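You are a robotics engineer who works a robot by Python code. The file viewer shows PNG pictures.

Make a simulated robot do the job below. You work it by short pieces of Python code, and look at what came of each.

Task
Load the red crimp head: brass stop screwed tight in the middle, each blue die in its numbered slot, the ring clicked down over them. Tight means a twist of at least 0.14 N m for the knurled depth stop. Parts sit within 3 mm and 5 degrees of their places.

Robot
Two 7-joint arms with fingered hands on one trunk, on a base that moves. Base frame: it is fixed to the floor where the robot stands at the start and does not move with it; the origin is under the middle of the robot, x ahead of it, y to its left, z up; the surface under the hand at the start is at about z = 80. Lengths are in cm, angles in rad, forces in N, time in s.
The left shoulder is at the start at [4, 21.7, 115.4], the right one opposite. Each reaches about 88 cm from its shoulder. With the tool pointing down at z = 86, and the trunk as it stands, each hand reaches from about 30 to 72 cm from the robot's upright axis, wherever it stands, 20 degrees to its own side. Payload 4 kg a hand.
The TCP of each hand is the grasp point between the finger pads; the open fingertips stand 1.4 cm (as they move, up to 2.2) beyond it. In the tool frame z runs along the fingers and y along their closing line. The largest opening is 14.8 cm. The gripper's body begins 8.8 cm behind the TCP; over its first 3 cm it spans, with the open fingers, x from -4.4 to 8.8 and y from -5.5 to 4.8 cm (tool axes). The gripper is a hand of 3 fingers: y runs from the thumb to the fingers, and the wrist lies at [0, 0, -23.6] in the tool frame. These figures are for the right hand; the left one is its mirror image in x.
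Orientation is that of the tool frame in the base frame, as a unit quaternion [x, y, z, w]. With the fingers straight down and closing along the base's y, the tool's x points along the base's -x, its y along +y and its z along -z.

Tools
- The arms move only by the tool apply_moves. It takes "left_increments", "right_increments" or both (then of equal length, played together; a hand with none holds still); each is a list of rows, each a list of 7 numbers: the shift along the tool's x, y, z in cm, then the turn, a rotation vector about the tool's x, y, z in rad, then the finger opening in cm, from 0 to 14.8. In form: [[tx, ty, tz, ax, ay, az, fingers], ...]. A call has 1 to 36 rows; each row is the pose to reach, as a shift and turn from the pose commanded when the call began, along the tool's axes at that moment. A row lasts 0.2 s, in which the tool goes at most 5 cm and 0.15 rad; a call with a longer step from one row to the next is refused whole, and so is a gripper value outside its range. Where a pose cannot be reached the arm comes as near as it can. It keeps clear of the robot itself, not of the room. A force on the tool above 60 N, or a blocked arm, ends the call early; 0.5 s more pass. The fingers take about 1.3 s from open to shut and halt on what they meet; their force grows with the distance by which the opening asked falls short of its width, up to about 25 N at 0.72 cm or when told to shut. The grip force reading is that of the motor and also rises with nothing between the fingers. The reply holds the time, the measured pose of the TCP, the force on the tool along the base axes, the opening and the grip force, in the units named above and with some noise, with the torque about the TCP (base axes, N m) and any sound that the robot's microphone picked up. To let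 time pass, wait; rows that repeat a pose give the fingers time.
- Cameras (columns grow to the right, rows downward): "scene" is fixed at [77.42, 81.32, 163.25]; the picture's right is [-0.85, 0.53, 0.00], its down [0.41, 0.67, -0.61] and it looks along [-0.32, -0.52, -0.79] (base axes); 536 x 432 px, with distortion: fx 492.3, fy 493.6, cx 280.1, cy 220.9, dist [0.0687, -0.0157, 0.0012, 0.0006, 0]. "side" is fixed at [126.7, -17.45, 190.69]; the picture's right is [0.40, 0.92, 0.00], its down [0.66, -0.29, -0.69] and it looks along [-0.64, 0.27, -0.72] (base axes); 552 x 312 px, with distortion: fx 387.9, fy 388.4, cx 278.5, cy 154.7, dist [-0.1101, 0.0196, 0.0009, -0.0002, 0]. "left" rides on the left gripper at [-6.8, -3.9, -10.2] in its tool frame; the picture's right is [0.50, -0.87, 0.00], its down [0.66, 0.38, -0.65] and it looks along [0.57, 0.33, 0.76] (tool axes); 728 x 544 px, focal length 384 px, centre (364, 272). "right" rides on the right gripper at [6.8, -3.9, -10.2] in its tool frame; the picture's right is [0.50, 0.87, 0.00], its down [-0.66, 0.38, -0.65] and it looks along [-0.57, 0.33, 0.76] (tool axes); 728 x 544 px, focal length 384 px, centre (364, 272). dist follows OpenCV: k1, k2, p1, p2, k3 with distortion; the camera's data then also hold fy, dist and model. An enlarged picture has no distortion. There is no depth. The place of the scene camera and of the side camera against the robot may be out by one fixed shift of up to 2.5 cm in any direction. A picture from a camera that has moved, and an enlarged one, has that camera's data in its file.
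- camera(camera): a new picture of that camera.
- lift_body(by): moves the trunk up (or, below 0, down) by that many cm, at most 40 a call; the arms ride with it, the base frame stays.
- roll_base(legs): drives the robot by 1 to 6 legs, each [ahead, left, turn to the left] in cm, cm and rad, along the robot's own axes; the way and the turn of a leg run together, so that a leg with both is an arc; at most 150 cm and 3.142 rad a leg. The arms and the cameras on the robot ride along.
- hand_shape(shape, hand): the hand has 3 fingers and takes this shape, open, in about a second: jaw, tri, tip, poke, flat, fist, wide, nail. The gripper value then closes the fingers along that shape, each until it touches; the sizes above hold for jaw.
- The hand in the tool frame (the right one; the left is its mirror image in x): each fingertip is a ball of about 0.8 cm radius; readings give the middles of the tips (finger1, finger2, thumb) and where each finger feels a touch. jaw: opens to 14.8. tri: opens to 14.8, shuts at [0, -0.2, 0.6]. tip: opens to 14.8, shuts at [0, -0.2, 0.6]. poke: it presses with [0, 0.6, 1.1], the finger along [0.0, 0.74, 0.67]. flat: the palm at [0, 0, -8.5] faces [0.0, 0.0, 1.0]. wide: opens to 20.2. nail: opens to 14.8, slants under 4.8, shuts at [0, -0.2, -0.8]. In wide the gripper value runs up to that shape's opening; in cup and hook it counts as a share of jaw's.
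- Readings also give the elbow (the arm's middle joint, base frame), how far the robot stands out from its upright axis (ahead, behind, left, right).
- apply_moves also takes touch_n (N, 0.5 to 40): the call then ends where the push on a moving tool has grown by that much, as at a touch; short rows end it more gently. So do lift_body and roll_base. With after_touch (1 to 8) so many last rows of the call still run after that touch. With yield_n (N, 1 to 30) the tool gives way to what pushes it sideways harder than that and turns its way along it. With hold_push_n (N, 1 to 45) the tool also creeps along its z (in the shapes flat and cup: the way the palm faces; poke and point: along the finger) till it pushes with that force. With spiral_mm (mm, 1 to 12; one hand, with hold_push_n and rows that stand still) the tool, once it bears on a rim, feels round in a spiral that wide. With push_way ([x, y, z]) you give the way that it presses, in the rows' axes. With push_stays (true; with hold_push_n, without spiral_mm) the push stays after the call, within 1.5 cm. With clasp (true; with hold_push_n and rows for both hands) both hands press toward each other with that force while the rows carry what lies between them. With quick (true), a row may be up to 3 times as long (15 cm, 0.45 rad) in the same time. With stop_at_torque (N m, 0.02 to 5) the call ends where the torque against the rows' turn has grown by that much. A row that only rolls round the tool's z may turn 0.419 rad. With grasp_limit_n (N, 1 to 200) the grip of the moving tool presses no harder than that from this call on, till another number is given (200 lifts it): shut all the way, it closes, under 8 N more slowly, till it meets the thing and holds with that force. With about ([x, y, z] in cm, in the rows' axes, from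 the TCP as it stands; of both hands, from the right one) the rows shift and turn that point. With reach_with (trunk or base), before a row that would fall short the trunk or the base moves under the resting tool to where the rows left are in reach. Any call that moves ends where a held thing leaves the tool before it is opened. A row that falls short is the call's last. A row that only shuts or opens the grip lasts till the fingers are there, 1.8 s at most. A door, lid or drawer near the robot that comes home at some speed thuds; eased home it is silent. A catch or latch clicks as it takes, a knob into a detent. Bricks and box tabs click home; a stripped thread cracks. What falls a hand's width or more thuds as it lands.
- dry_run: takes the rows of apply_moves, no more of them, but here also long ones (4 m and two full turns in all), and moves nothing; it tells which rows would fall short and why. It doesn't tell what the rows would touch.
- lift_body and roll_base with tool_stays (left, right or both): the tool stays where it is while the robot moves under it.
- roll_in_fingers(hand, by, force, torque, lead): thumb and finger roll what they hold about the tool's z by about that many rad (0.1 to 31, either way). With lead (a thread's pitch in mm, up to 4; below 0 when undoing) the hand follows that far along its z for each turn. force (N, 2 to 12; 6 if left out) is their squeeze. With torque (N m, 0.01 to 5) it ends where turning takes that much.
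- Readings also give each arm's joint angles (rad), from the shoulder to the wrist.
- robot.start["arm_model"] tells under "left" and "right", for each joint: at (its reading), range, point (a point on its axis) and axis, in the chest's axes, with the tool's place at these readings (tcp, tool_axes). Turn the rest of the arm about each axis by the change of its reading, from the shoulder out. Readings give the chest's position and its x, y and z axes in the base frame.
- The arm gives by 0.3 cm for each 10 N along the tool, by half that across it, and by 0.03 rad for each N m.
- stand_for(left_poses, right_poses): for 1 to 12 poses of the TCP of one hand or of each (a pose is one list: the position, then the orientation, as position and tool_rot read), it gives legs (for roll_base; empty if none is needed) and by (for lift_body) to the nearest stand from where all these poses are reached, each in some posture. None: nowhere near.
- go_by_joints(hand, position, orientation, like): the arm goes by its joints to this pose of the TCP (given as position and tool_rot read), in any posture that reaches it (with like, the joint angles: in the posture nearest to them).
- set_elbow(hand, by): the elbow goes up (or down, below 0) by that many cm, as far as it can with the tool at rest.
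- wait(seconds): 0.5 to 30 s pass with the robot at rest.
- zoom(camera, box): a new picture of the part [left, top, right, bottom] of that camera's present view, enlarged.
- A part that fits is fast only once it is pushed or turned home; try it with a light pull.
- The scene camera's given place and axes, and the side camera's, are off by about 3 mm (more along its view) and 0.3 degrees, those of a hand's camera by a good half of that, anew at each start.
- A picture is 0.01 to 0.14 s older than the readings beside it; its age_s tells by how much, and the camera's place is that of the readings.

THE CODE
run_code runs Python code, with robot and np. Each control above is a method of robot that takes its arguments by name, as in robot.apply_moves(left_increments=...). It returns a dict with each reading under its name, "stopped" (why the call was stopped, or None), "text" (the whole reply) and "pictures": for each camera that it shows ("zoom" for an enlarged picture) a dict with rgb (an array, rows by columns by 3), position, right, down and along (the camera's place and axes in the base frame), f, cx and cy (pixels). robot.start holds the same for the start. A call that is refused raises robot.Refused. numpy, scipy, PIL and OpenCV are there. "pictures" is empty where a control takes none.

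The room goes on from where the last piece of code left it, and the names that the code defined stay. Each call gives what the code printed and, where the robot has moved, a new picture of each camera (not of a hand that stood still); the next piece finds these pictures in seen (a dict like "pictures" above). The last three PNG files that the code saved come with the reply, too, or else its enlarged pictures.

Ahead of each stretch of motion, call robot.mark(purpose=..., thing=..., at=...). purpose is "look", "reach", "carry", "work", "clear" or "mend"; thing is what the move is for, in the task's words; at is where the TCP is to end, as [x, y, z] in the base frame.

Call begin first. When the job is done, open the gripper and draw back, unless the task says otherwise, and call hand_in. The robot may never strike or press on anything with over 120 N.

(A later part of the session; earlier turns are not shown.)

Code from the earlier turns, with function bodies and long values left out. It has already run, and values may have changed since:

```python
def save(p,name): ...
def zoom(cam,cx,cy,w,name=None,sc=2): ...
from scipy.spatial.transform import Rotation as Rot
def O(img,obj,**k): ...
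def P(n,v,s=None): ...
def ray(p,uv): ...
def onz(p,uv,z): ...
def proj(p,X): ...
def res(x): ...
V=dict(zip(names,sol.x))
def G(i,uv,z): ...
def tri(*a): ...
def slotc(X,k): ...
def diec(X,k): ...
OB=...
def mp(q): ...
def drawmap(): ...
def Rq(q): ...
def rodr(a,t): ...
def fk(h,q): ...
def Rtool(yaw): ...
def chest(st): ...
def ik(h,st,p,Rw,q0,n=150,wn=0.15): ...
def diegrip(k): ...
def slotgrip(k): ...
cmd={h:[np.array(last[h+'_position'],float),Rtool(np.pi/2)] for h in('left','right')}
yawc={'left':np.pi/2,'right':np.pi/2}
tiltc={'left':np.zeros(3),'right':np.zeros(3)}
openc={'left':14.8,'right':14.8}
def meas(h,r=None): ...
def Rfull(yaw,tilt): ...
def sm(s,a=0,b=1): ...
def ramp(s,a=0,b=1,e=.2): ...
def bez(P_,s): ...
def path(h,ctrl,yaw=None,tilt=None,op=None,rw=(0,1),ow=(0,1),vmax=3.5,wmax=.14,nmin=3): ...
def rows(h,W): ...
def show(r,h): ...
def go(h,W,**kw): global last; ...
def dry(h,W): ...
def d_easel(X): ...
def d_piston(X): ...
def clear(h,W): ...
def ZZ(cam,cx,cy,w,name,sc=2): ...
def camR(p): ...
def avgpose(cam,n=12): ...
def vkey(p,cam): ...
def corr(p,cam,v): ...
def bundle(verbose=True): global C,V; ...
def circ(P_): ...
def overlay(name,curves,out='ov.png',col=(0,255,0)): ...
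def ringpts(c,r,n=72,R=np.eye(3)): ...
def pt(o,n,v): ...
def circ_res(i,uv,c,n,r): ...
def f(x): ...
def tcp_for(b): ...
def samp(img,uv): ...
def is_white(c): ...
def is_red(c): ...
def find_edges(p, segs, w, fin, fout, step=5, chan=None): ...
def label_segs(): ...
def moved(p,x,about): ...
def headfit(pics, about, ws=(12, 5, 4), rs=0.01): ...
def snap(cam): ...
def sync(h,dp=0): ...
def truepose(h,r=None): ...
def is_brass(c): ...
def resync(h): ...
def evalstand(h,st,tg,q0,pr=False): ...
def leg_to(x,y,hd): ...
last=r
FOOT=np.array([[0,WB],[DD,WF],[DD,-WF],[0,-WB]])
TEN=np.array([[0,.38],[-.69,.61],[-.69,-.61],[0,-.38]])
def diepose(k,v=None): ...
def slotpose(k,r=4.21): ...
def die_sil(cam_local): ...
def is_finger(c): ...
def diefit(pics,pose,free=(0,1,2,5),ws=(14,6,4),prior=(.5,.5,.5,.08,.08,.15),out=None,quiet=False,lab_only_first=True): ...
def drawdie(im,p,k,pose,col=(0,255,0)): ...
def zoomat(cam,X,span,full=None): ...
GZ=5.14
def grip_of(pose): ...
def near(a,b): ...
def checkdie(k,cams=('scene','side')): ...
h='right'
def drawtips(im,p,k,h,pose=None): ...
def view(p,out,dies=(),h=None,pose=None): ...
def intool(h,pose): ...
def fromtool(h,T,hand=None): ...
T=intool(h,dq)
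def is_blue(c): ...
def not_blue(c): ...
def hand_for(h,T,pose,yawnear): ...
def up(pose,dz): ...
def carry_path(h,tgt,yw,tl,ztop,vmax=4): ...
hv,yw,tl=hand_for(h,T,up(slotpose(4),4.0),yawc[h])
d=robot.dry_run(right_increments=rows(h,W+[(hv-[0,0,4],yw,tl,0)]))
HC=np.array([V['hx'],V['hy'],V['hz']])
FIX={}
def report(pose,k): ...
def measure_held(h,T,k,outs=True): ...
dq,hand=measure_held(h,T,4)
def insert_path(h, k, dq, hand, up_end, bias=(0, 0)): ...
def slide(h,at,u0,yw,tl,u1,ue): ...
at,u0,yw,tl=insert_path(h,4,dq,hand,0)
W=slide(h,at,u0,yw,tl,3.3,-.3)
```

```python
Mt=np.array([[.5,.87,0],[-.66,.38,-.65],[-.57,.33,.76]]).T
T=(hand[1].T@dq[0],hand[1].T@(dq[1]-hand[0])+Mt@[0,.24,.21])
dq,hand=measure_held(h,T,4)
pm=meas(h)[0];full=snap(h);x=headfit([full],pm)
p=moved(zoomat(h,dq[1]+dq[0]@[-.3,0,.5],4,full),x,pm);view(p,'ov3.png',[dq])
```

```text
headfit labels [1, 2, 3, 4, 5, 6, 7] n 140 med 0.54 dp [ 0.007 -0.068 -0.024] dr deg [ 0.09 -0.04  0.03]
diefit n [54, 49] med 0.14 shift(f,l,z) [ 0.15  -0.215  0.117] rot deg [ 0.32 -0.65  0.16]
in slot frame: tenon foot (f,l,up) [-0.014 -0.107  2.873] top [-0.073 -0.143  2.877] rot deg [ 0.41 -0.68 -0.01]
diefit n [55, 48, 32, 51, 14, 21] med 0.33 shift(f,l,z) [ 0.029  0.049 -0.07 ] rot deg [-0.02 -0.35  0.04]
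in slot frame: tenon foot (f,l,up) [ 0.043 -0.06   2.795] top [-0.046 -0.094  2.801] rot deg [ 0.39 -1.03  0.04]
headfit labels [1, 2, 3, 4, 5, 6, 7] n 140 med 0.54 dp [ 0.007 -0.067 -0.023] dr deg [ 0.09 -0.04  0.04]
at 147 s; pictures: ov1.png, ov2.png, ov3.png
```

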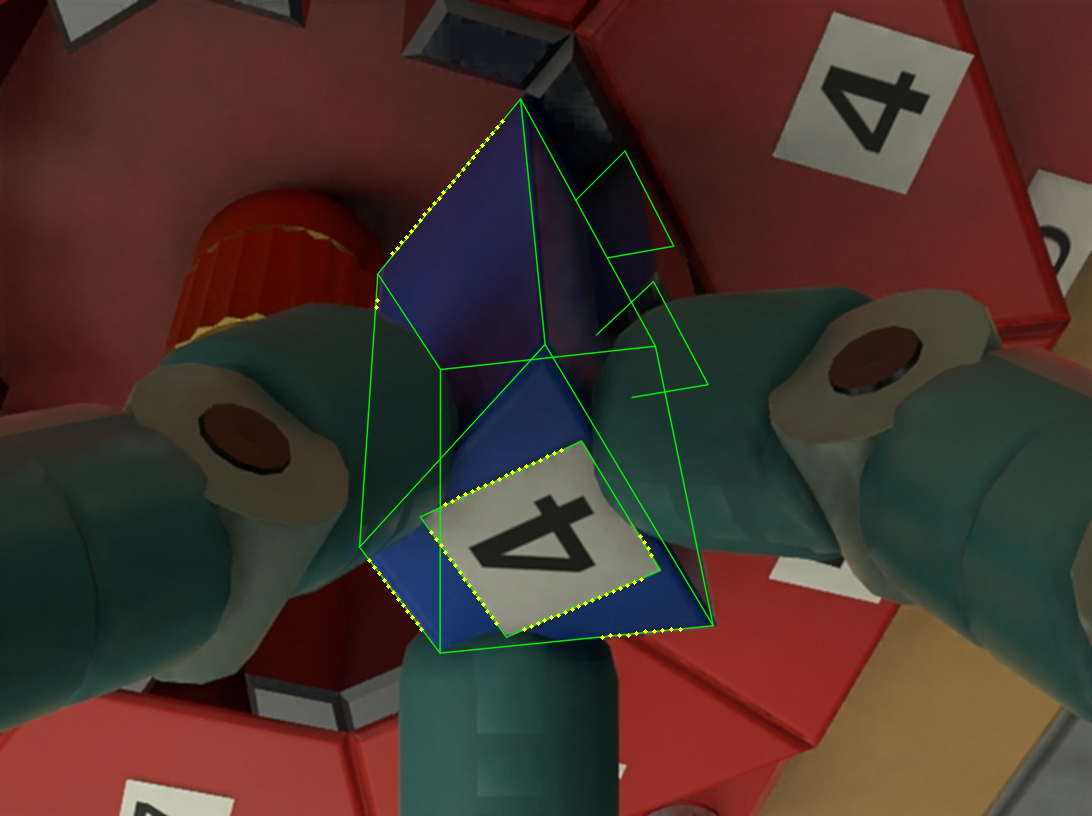

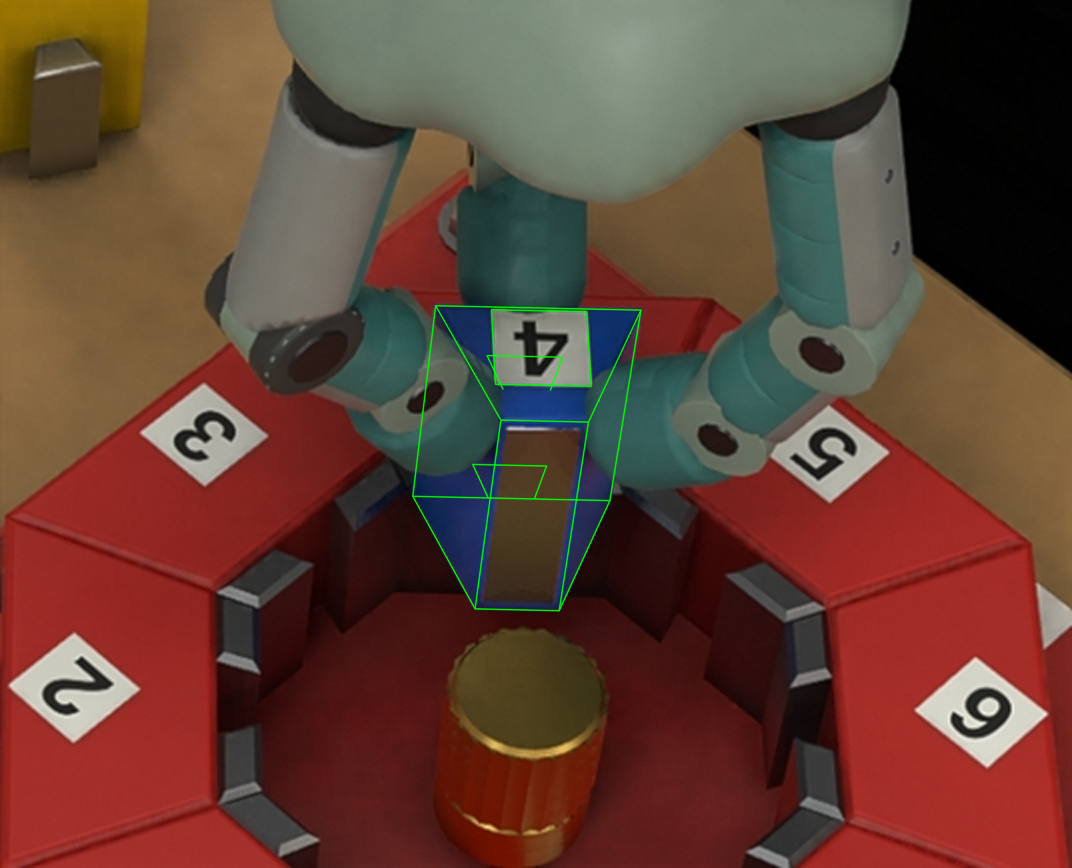

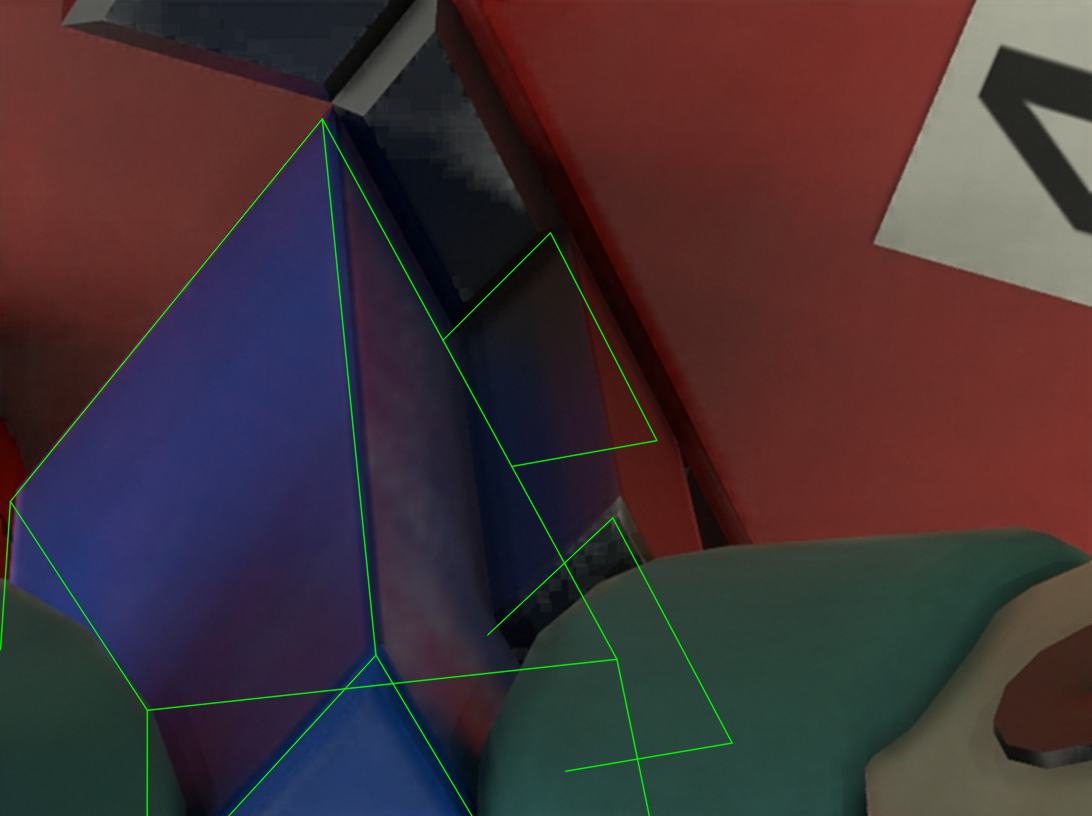

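```python
MOUNT={'right':np.array([6.8,-3.9,-10.2]),'left':np.array([-6.8,-3.9,-10.2])}
def meas(h,r=None):
    # the TCP from the hand camera's given place: less noisy than the TCP reading, and of the same moment as the pictures
    if r is not None:return np.array(r[h+'_position'],float),Rq(r[h+'_tool_rot'])
    p=robot.camera(camera=h)['pictures'][h];R=Rq(last[h+'_tool_rot']);return np.array(p['position'])-R@MOUNT[h],R
print(meas(h)[0],last['right_position'])
def measure_held(h,T,k,outs=True):
    pm,Rm=meas(h);full=snap(h);x=headfit([full],pm)
    hand=(pm+x[:3],Rot.from_rotvec(x[3:]).as_matrix()@Rm);d0=fromtool(h,T,hand);ctr=d0[1]+d0[0]@[1,0,2.8]
    p=moved(zoomat(h,ctr-x[:3],10.5,full),x,pm)
    d1=diefit([p],d0,free=range(6));report(d1,k)
    ps_=[p]+[moved(zoomat(c,ctr,12),FIX[c],HC) for c in('scene','side')]
    d2=diefit(ps_,d1,free=range(6),ws=(5,4),out='ov1.png' if outs else None);report(d2,k)
    if outs:view(ps_[1],'ov2.png',[d2]);view(ps_[2],'ov3.png',[d2])
    Rm_=Rot.from_matrix([d1[0],d2[0]]).mean([.4,.6]).as_matrix()
    return (Rm_,.4*d1[1]+.6*d2[1]),hand
pm,Rm=meas(h);hand=(pm+x[:3],Rot.from_rotvec(x[3:]).as_matrix()@Rm)
dq=(dq[0],dq[1]+dq[0]@[-.025,-.02,.03]);T=(hand[1].T@dq[0],hand[1].T@(dq[1]-hand[0]));print('grip point in tool',T[1]+T[0]@[1.09,0,GZ])
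at,u0,yw,tl=insert_path(h,4,dq,hand,0)
W=[(at(u0),yw,tl,0.0)]+[(at(u),yw,tl,0.0) for u in [2.7,2.5,2.25,1.9,1.5,1.1,.7,.4,.2,0,-.15,-.3]]
r=go(h,W,touch_n=7);print('up now',meas(h)[0][2]-at(0)[2])
```

```text
[39.25789173 40.0264486  89.70227586] [38.9, 39.91, 89.69]
grip point in tool [-0.10647381  0.35371493  0.2074161 ]
t 150.3 stop: stopped in row 13 (right hand): the force on the tool changed by as much as was asked; the commanded pose now lies on the row's line, as far along as the tool got | pos [39.06 40.12 86.84] d [-0.15  0.03  0.31] rot err [-0.32 -0.06 -0.28] F [1.3, -0.3, -0.9] T [0.05, 0.0, -0.02] w 1.85 gf 14.0
   tips [[1.4, 0.75, 0.47], [-1.6, 0.88, 0.56], [-0.03, -1.5, 0.5]] q [1.599, 0.028, -1.745, 1.59, -2.037, 1.688, 1.367] elbow [43.53, 12.93, 115.64]
   > right_touch: [[0.87, 0.53, 0.45], [-1.15, 0.66, 0.43], [-0.08, -0.96, 0.42]]
   > right joints allow a turn about the tool's z of: [2.094, -4.363]
   > stopped in row 13 (right hand): the force on the tool changed by as much as was asked; the commanded pose now lies on the row's line, as far along as the tool got
up now 0.06347249032003788
at 150 s; pictures: scene, right, side
```

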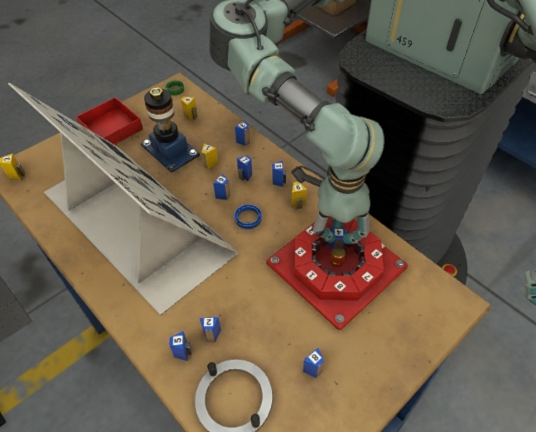

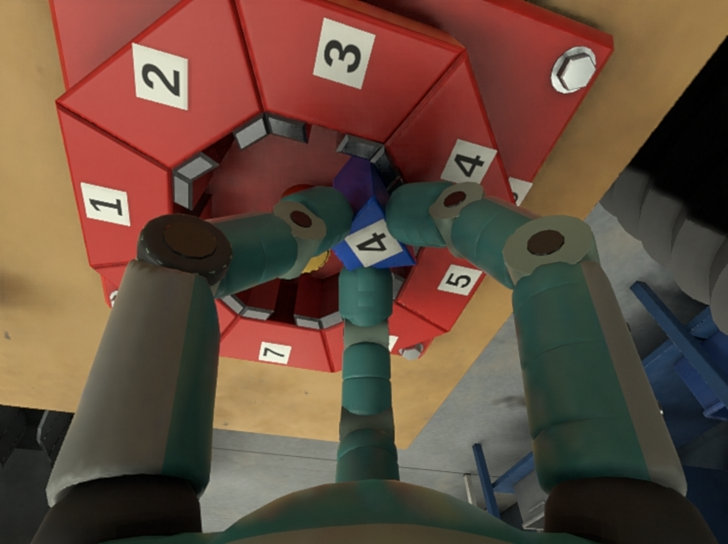

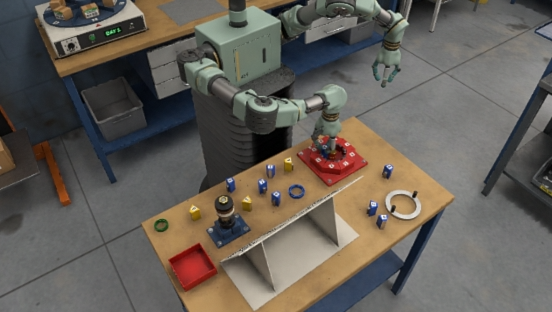

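```python
dq,hand=measure_held(h,T,4,outs=False)
def to_pre(h,k,yoff,yawnear,ztop,op0=3.0,first=None,via=None):
    dpose=checkdie(k);g,t=grip_of(dpose);yw=near(t+yoff,yawnear);pre=g+[0,0,3.4];W=[]
    p0=cmd[h][0].copy();o_=openc[h]
    if op0 is not None:W=[(p0,yawc[h],tiltc[h],op0)];openc[h]=op0
    d=pre-p0;d[2]=0;a=np.r_[p0[:2],ztop];b=np.r_[pre[:2],ztop]
    W+=path(h,[a,a+.1*d,b-.15*d,b,pre] if via is None else [a]+via+[b,pre],yaw=yw,tilt=[0,0,0],op=3.7,vmax=4,rw=(.15,.92),ow=(.25,.8));openc[h]=o_
    clear(h,W+[(g,yw,np.zeros(3),3.7)])
    dr=robot.dry_run(**{h+'_increments':rows(h,(W+[(g,yw,np.zeros(3),3.7)])[-36:])});ok='every row is in reach' in dr['text']
    if not ok:print(dr['text'][:800])
    return W,g,dpose,ok
cmd[h][0]=hand[0].copy()
k=7;yoff=0
W,g,dpose,ok=to_pre(h,k,yoff,yawc[h],94)
if ok and abs(dq[1][2]-81.49)<.15:
    robot.mark(purpose='clear',thing='blue die 4',at=[float(v) for v in cmd[h][0]+[0,0,4]])
    r=go(h,W[:1])
    robot.mark(purpose='reach',thing='blue die 7',at=[float(v) for v in g])
    r=go(h,W[1:])
    p=zoomat(h,g-[0,0,2],10);dp=diefit([p],dpose,out='ov1.png');checkdie(k)
    d4=diefit([moved(zoomat(c,slotgrip(4)[0]-[0,0,2],12),FIX[c],HC) for c in('scene','side')],slotpose(4),free=range(6),out='ov2.png');report(d4,4)
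```

```text
headfit labels [1, 2, 3, 4, 5, 6, 7] n 173 med 0.58 dp [ 0.086 -0.057  0.016] dr deg [ 0.11 -0.01 -0.05]
diefit n [57, 36] med 0.09 shift(f,l,z) [-0.018 -0.024  0.074] rot deg [ 0.37 -0.38  0.55]
in slot frame: tenon foot (f,l,up) [ 0.002 -0.014  0.144] top [-0.028 -0.03   0.146] rot deg [ 0.21 -0.34  0.35]
diefit n [55, 36, 31, 27, 12, 14] med 0.32 shift(f,l,z) [ 0.031  0.052 -0.077] rot deg [-0.12 -0.21  0.25]
in slot frame: tenon foot (f,l,up) [0.049 0.023 0.062] top [0.001 0.019 0.065] rot deg [ 0.09 -0.55  0.6 ]
diefit n [34, 79, 20, 52] med 0.39 shift(f,l,z) [ 0.017  0.024 -0.012] rot deg [ 0.    0.   -0.02]
20 rows; clearances {}
t 151.4 stop: None | pos [38.94 40.04 86.86] d [-0.26 -0.04 -0.05] rot err [-0.4  -0.14 -0.28] F [0.7, -0.3, -0.1] T [-0.02, 0.04, -0.01] w 3.05 gf 0.0
   tips [[1.78, 1.12, 0.46], [-2.06, 1.14, 0.52], [-0.01, -2.26, 0.62]] q [1.597, 0.028, -1.747, 1.59, -2.037, 1.688, 1.365] elbow [43.53, 12.93, 115.64]
   > right joints allow a turn about the tool's z of: [2.094, -4.363]
t 155.9 stop: None | pos [43.62 12.21 88.61] d [-0.24 -0.07 -0.08] rot err [-0.23 -0.11 -0.02] F [0.6, -0.3, -0.4] T [-0.02, 0.0, 0.0] w 3.78 gf 0.1
   tips [[2.31, 1.24, 0.55], [-2.32, 1.38, 0.63], [0.01, -2.78, 0.68]] q [1.719, 0.817, -1.859, 2.176, -2.086, 1.635, 0.897] elbow [41.91, -15.2, 118.14]
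   > right joints allow a turn about the tool's z of: [2.793, -4.014]
diefit n [68, 115] med 0.26 shift(f,l,z) [0.027 0.23  0.014] rot deg [ 0.    0.   -0.41]
diefit n [34, 74, 14, 40] med 0.33 shift(f,l,z) [ 0.014  0.02  -0.01 ] rot deg [0.   0.   0.06]
diefit n [40, 71, 18, 30] med 0.41 shift(f,l,z) [0.014 0.029 0.096] rot deg [-0.18 -0.07  0.61]
in slot frame: tenon foot (f,l,up) [ 0.02  -0.001  0.094] top [0.014 0.018 0.094] rot deg [-0.18 -0.07  0.61]
at 156 s; pictures: scene, right, side, ov1.png, ov2.png
```

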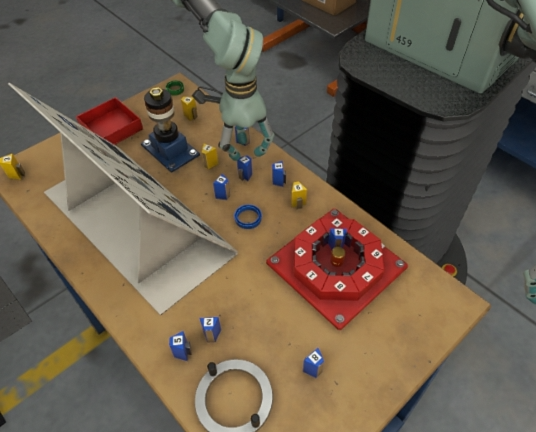

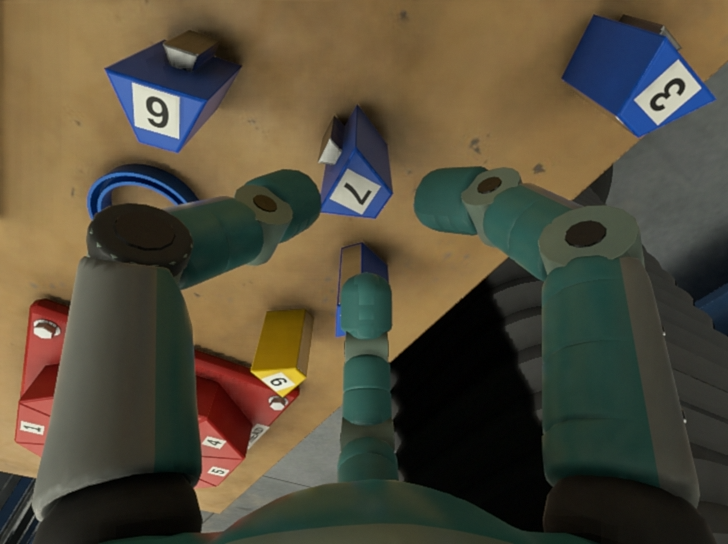

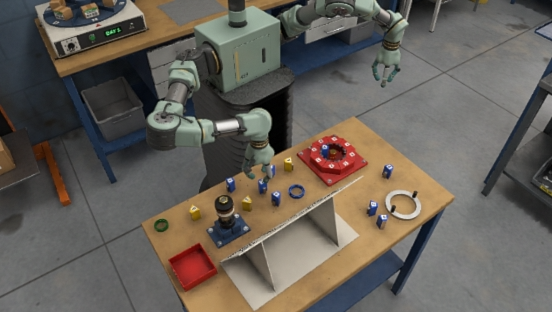

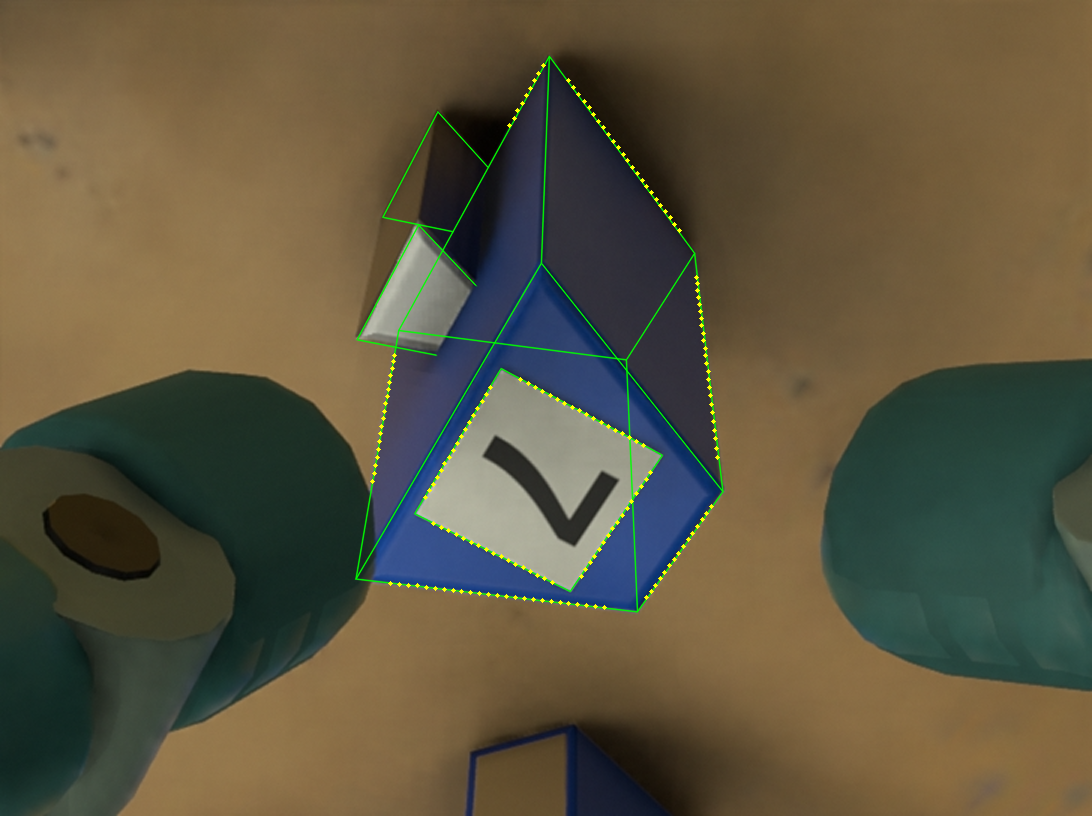

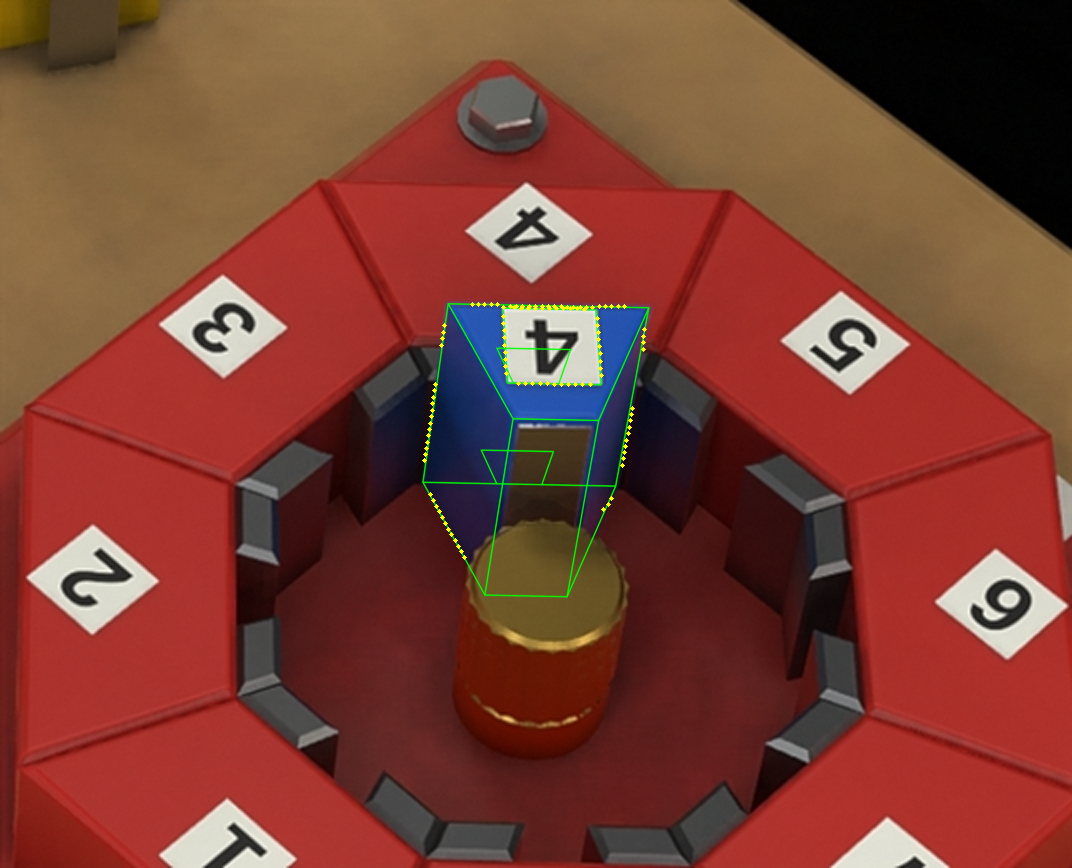

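```python
_sp0=slotpose
def slotpose(k,r=4.2):
    R,t=_sp0(k,r);return R,t+[0,0,.08]
AIM={'right':np.array([-.03,.15,.03]),'left':np.array([0,0,.03])}
def pick(h,k,dp,yoff):
    g2,t2=grip_of(dp);cmd[h][0]=meas(h)[0];yw=near(t2+yoff,yawc[h]);tgt=g2-Rtool(yw)@AIM[h];print('correction',(tgt-cmd[h][0]).round(2))
    r=go(h,path(h,[tgt+[0,0,1.8],tgt],yaw=yw,vmax=1.0),touch_n=5)
    if r['stopped']:return None
    r=go(h,[(cmd[h][0],yawc[h],tiltc[h],0.0)],grasp_limit_n=14)
    p=zoomat(h,g2-[0,0,1.9],10);dq=diefit([p],dp,free=range(6),out='ov1.png');T=intool(h,dq)
    print('grip point in tool',(T[1]+T[0]@[1.09,0,GZ]).round(2),'tip radii',np.linalg.norm(np.array(r[h+'_fingertips'])[:,:2],axis=1).round(2))
    return T
T=pick(h,7,dp,yoff)
```

```text
correction [ 0.25  0.06 -3.21]
t 157.8 stop: None | pos [43.88 12.3  85.41] d [-0.17  0.24  0.07] rot err [-0.25  0.05 -0.18] F [0.0, -0.1, 0.1] T [-0.01, -0.02, 0.02] w 3.78 gf 0.0
   tips [[2.31, 1.24, 0.55], [-2.32, 1.38, 0.63], [0.01, -2.78, 0.68]] q [1.644, 0.803, -1.88, 2.147, -2.143, 1.59, 0.927] elbow [42.36, -14.53, 116.0]
   > right joints allow a turn about the tool's z of: [2.618, -4.014]
t 159.1 stop: None | pos [43.78 12.29 85.39] d [-0.27  0.23  0.05] rot err [-0.25  0.05 -0.18] F [0.0, -0.2, -0.4] T [0.04, 0.01, -0.03] w 1.97 gf 9.8
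   tips [[1.52, 0.85, 0.46], [-1.41, 0.73, 0.67], [0.04, -1.76, 0.53]] q [1.644, 0.805, -1.88, 2.15, -2.145, 1.59, 0.929] elbow [42.36, -14.53, 116.0]
   > right_touch: [[1.0, 0.62, 0.49], [-0.92, 0.49, 0.58], [-0.01, -1.18, 0.5]]
   > right joints allow a turn about the tool's z of: [2.618, -4.014]
diefit n [64, 59] med 0.15 shift(f,l,z) [-0.078 -0.125  0.133] rot deg [ 0.14  0.26 -0.01]
grip point in tool [0.07 0.11 0.03] tip radii [1.74 1.59 1.76]
at 159 s; pictures: scene, right, side, ov1.png
```

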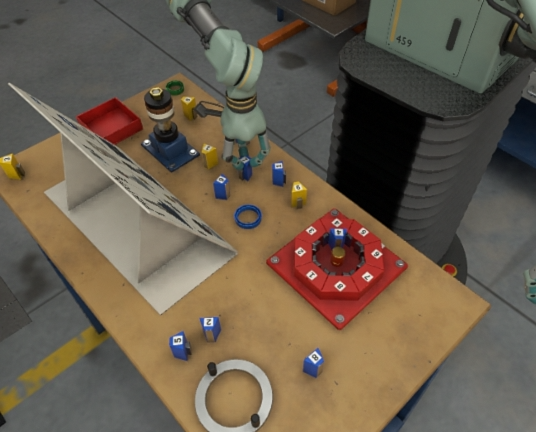

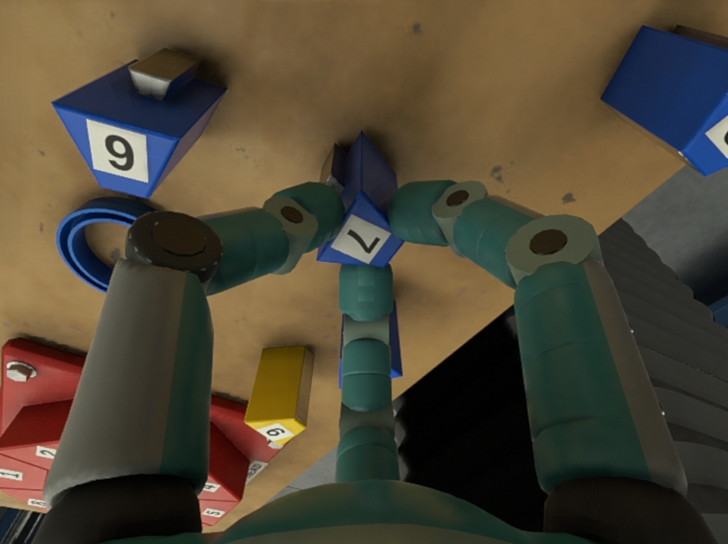

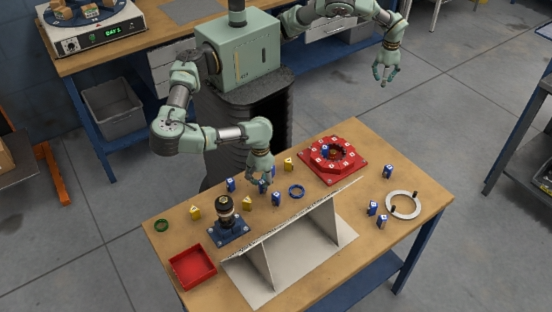

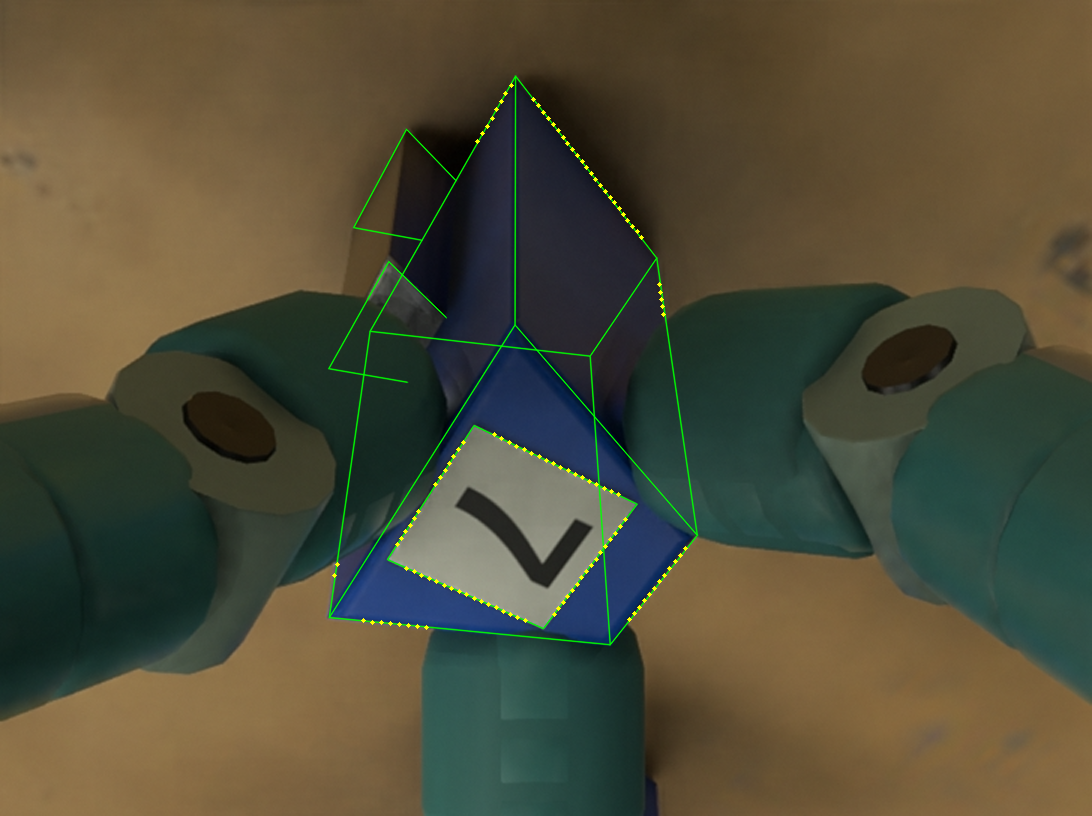

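```python
seated={4}
def inside_dist(P_,pose,foot=FOOT):
    # signed distance in plan from points to a die's outline (convex)
    Q=(P_-pose[1])@pose[0];d=[]
    for i in range(4):
        e=foot[(i+1)%4]-foot[i];n=np.array([-e[1],e[0]])/np.linalg.norm(e);n*=np.sign(n@(foot[i]-foot.mean(0)));d.append((Q[:,:2]-foot[i])@n)
    return np.max(d,0)
def check_carry(h,T,W,k):
    pts=np.array([np.r_[q,-.1] for q in list(FOOT)+list(TEN)+list((FOOT+np.roll(FOOT,1,0))/2)]);worst={}
    prev=(cmd[h][0],yawc[h],tiltc[h],0)
    for w in W:
        for s in(.33,.67,1):
            p,yw,tl=[a+(b-a)*s for a,b in zip(prev[:3],w[:3])];R=Rfull(yw,tl);X=(pts@T[0].T+T[1])@R.T+p;zb=X[:,2].min()
            O_={f'd{j}':(inside_dist(X,slotpose(j) if j in seated else diepose(j)).min()-(0 if j in seated else .7),86.7 if j in seated else 85.3) for j in range(1,9) if j!=k}
            for n in('y1','y6','y8'):O_[n]=(np.linalg.norm(X[:,:2]-OB[n][:2],axis=1).min()-2.3,85.4)
            O_['head']=(np.linalg.norm(X[:,:2]-HC[:2],axis=1).min()-9,84.85)
            for n in('K1','K2'):O_[n]=(np.linalg.norm(X[:,:2]-pt(n,'',V)[:2],axis=1).min()-.8,84.1)
            O_['easel']=(d_easel(X).min(),999)
            for n,(d,zt) in O_.items():
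                c=max(d,zb-zt)
                if c<worst.get(n,3):worst[n]=round(float(c),2)
        prev=w
    print('die clearances',worst)
def carry(h,T,k,uh,yawnear,ztop=96,run=True):
    hv,yw,tl=hand_for(h,T,up(slotpose(k),uh),yawnear);print(hv.round(2),np.degrees(yw).round(1),np.degrees(tl).round(2))
    cmd[h][0]=meas(h)[0];W=carry_path(h,hv,yw,tl,ztop);clear(h,W);check_carry(h,T,W,k)
    d=robot.dry_run(**{h+'_increments':rows(h,W[-35:]+[(hv-[0,0,uh],yw,tl,0)])})
    if 'every row is in reach' not in d['text']:print(d['text'][:800]);return None
    if not run:return W
    robot.mark(purpose='carry',thing=f'blue die {k}',at=[float(v) for v in hv-[0,0,uh]])
    return go(h,W)
W=carry(h,T,7,3.7,yawc[h]+np.radians(87),97,run=False)
```

```text
[39.86 45.95 90.44] 281.4 [-0.35 -0.16  0.  ]
21 rows; clearances {('cam', 'piston'): (6.0, 0)}
die clearances {'d1': 2.77, 'd4': 1.99, 'head': 0.32}
at 159 s; pictures: scene, side
```

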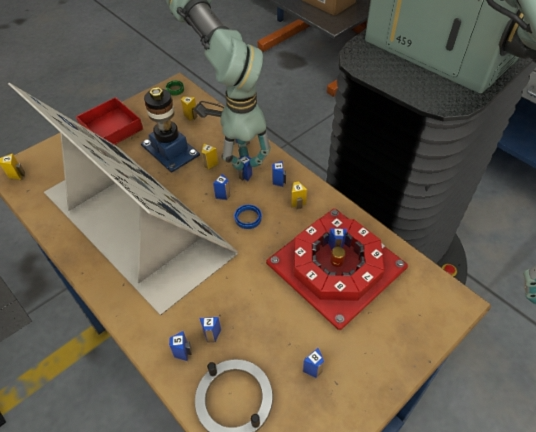

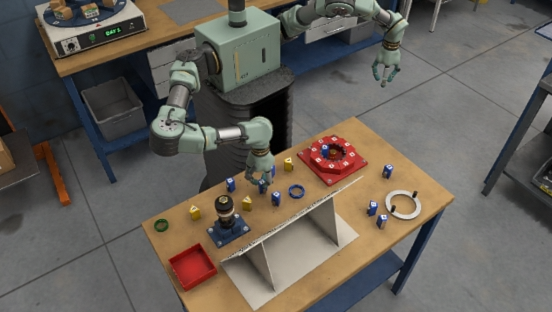

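```python
r=carry(h,T,7,3.8,yawc[h]+np.radians(87),97)
dq,hand=measure_held(h,T,7)
```

```text
[39.86 45.95 90.54] 281.4 [-0.35 -0.16  0.  ]
21 rows; clearances {('cam', 'piston'): (6.0, 0)}
die clearances {'d1': 2.77, 'd4': 2.03, 'head': 0.42}
t 164.6 stop: None | pos [39.8  46.01 90.63] d [-0.06  0.06  0.09] rot err [-0.09 -0.11 -0.16] F [0.8, -1.1, -2.0] T [-0.02, 0.03, 0.01] w 2.04 gf 14.5
   tips [[1.33, 0.92, 0.51], [-1.32, 0.65, 0.58], [0.05, -1.7, 0.54]] q [1.751, -0.145, -1.845, 1.351, -1.801, 1.587, -0.508] elbow [40.73, 18.51, 120.55]
   > right_touch: [[0.9, 0.68, 0.52], [-0.85, 0.51, 0.55], [-0.07, -1.22, 0.43]]
   > right joints allow a turn about the tool's z of: [4.014, -2.443]
headfit labels [1, 2, 4, 7, 8] n 125 med 0.69 dp [-0.268  0.315 -0.095] dr deg [-0.1   0.03 -0.08]
diefit n [59, 48] med 0.08 shift(f,l,z) [0.037 0.026 0.073] rot deg [ 0.23 -0.85 -0.67]
in slot frame: tenon foot (f,l,up) [-0.248 -0.012  3.904] top [-0.34 -0.04  3.91] rot deg [ 0.27 -1.05 -0.9 ]
diefit n [59, 48, 3, 36, 10, 28] med 0.32 shift(f,l,z) [ 0.023 -0.034 -0.06 ] rot deg [0.19 0.02 0.33]
in slot frame: tenon foot (f,l,up) [-0.227 -0.039  3.846] top [-0.317 -0.082  3.851] rot deg [ 0.46 -1.03 -0.57]
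at 165 s; pictures: scene, right, side, ov1.png, ov2.png, ov3.png
```

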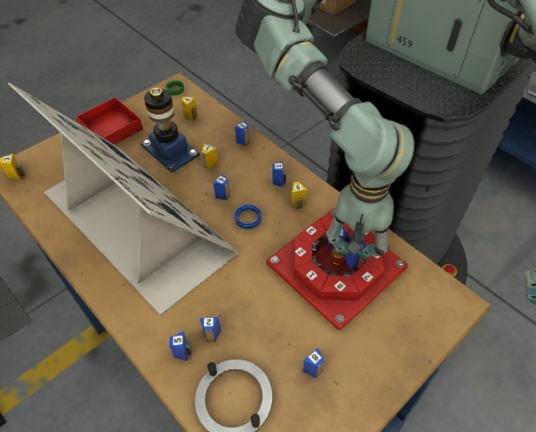

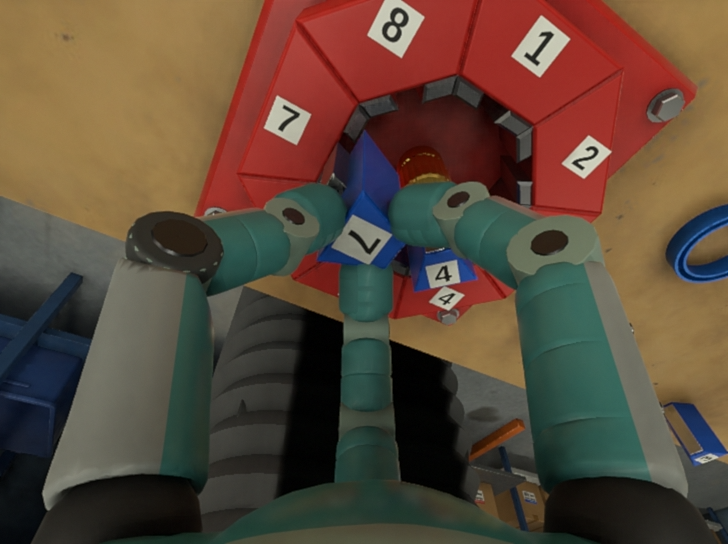

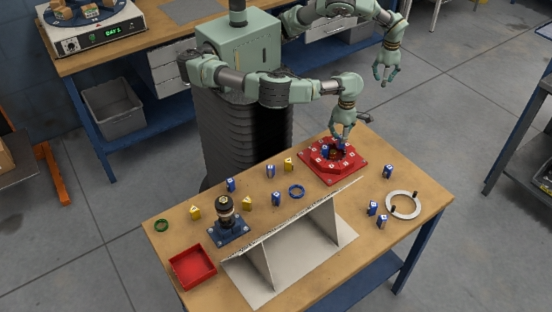

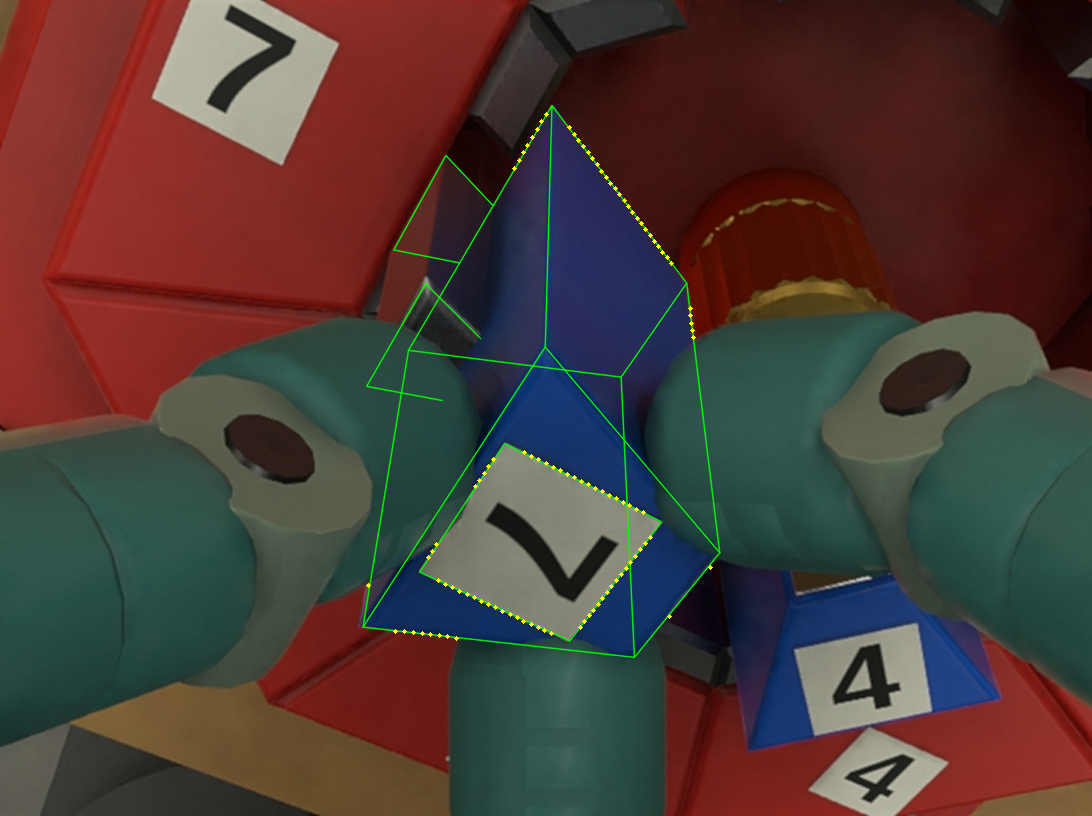

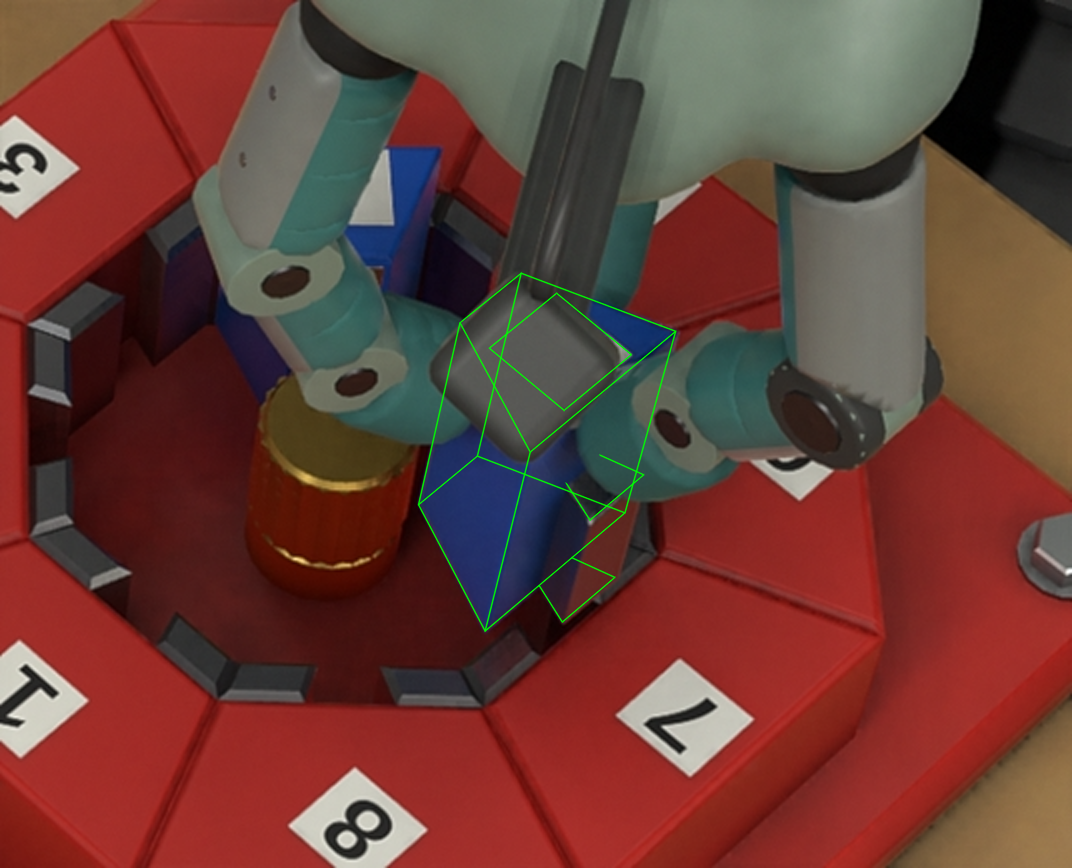

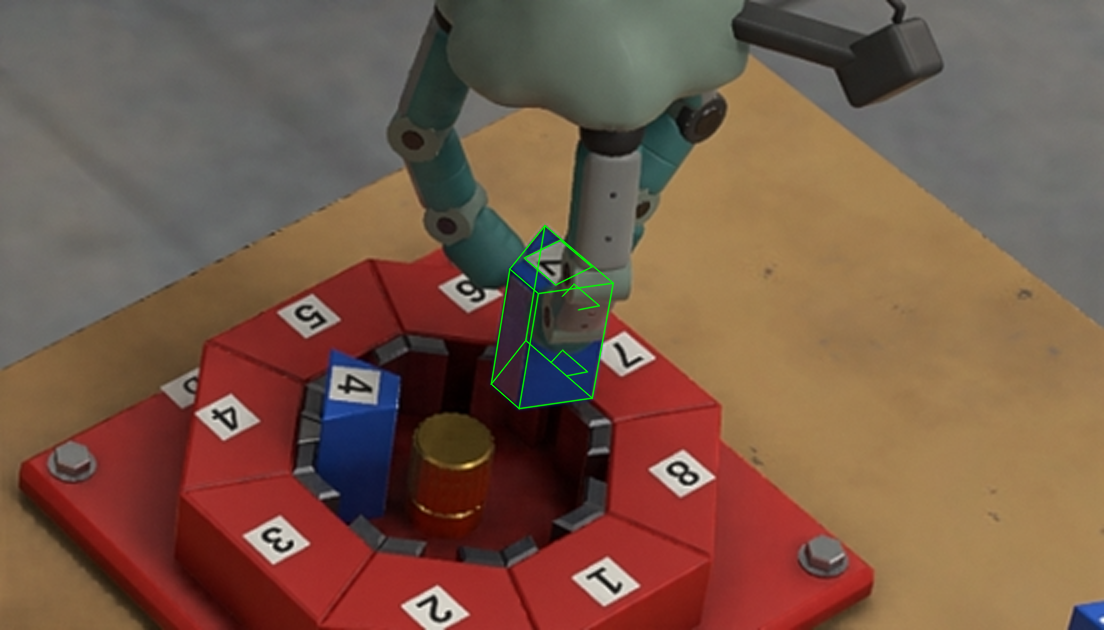

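```python
def do_insert(h,k,dq,hand,ue,touch=7):
    global T
    T=(hand[1].T@dq[0],hand[1].T@(dq[1]-hand[0]))
    at,u0,yw,tl=insert_path(h,k,dq,hand,0)
    W=slide(h,at,u0,yw,tl,3.25,ue) if u0>3.4 else [(at(u),yw,tl,0.0) for u in np.r_[u0,np.linspace(u0-.15,ue,int(np.ceil((u0-ue)/.3))+1)]]
    r=go(h,W,touch_n=touch);return r
r=do_insert(h,7,dq,hand,-.2)
dq,hand=measure_held(h,T,7,outs=False)
```

```text
t 168.1 stop: None | pos [39.9  45.55 86.7 ] d [ 0.06 -0.44  0.19] rot err [-0.29 -0.04 -0.05] F [0.9, 0.7, 4.0] T [-0.02, -0.03, -0.02] w 2.05 gf 13.7
   tips [[1.32, 0.79, 0.46], [-1.32, 0.65, 0.58], [0.05, -1.7, 0.54]] q [1.676, -0.133, -1.874, 1.356, -1.838, 1.518, -0.49] elbow [41.21, 18.39, 117.7]
   > right_touch: [[1.03, 0.56, 0.5], [-0.89, 0.44, 0.51], [-0.01, -1.26, 0.46]]
   > right joints allow a turn about the tool's z of: [3.84, -2.443]
headfit labels [1, 2, 4, 5, 6, 7, 8] n 172 med 0.62 dp [-0.236  0.27  -0.068] dr deg [-0.02 -0.17  0.05]
diefit n [59, 34] med 0.14 shift(f,l,z) [-0.015  0.024  0.072] rot deg [ 0.22  0.44 -0.45]
in slot frame: tenon foot (f,l,up) [0.039 0.038 0.088] top [0.065 0.008 0.086] rot deg [ 0.33  0.31 -0.22]
diefit n [59, 33, 9, 17, 11, 15] med 0.23 shift(f,l,z) [ 0.025 -0.035 -0.052] rot deg [-0.09 -0.46  0.26]
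in slot frame: tenon foot (f,l,up) [ 0.099 -0.01   0.024] top [ 0.086 -0.031  0.025] rot deg [ 0.24 -0.15  0.04]
at 168 s; pictures: scene, right, side, 210_zoom.png, 212_zoom.png, 214_zoom.png
```

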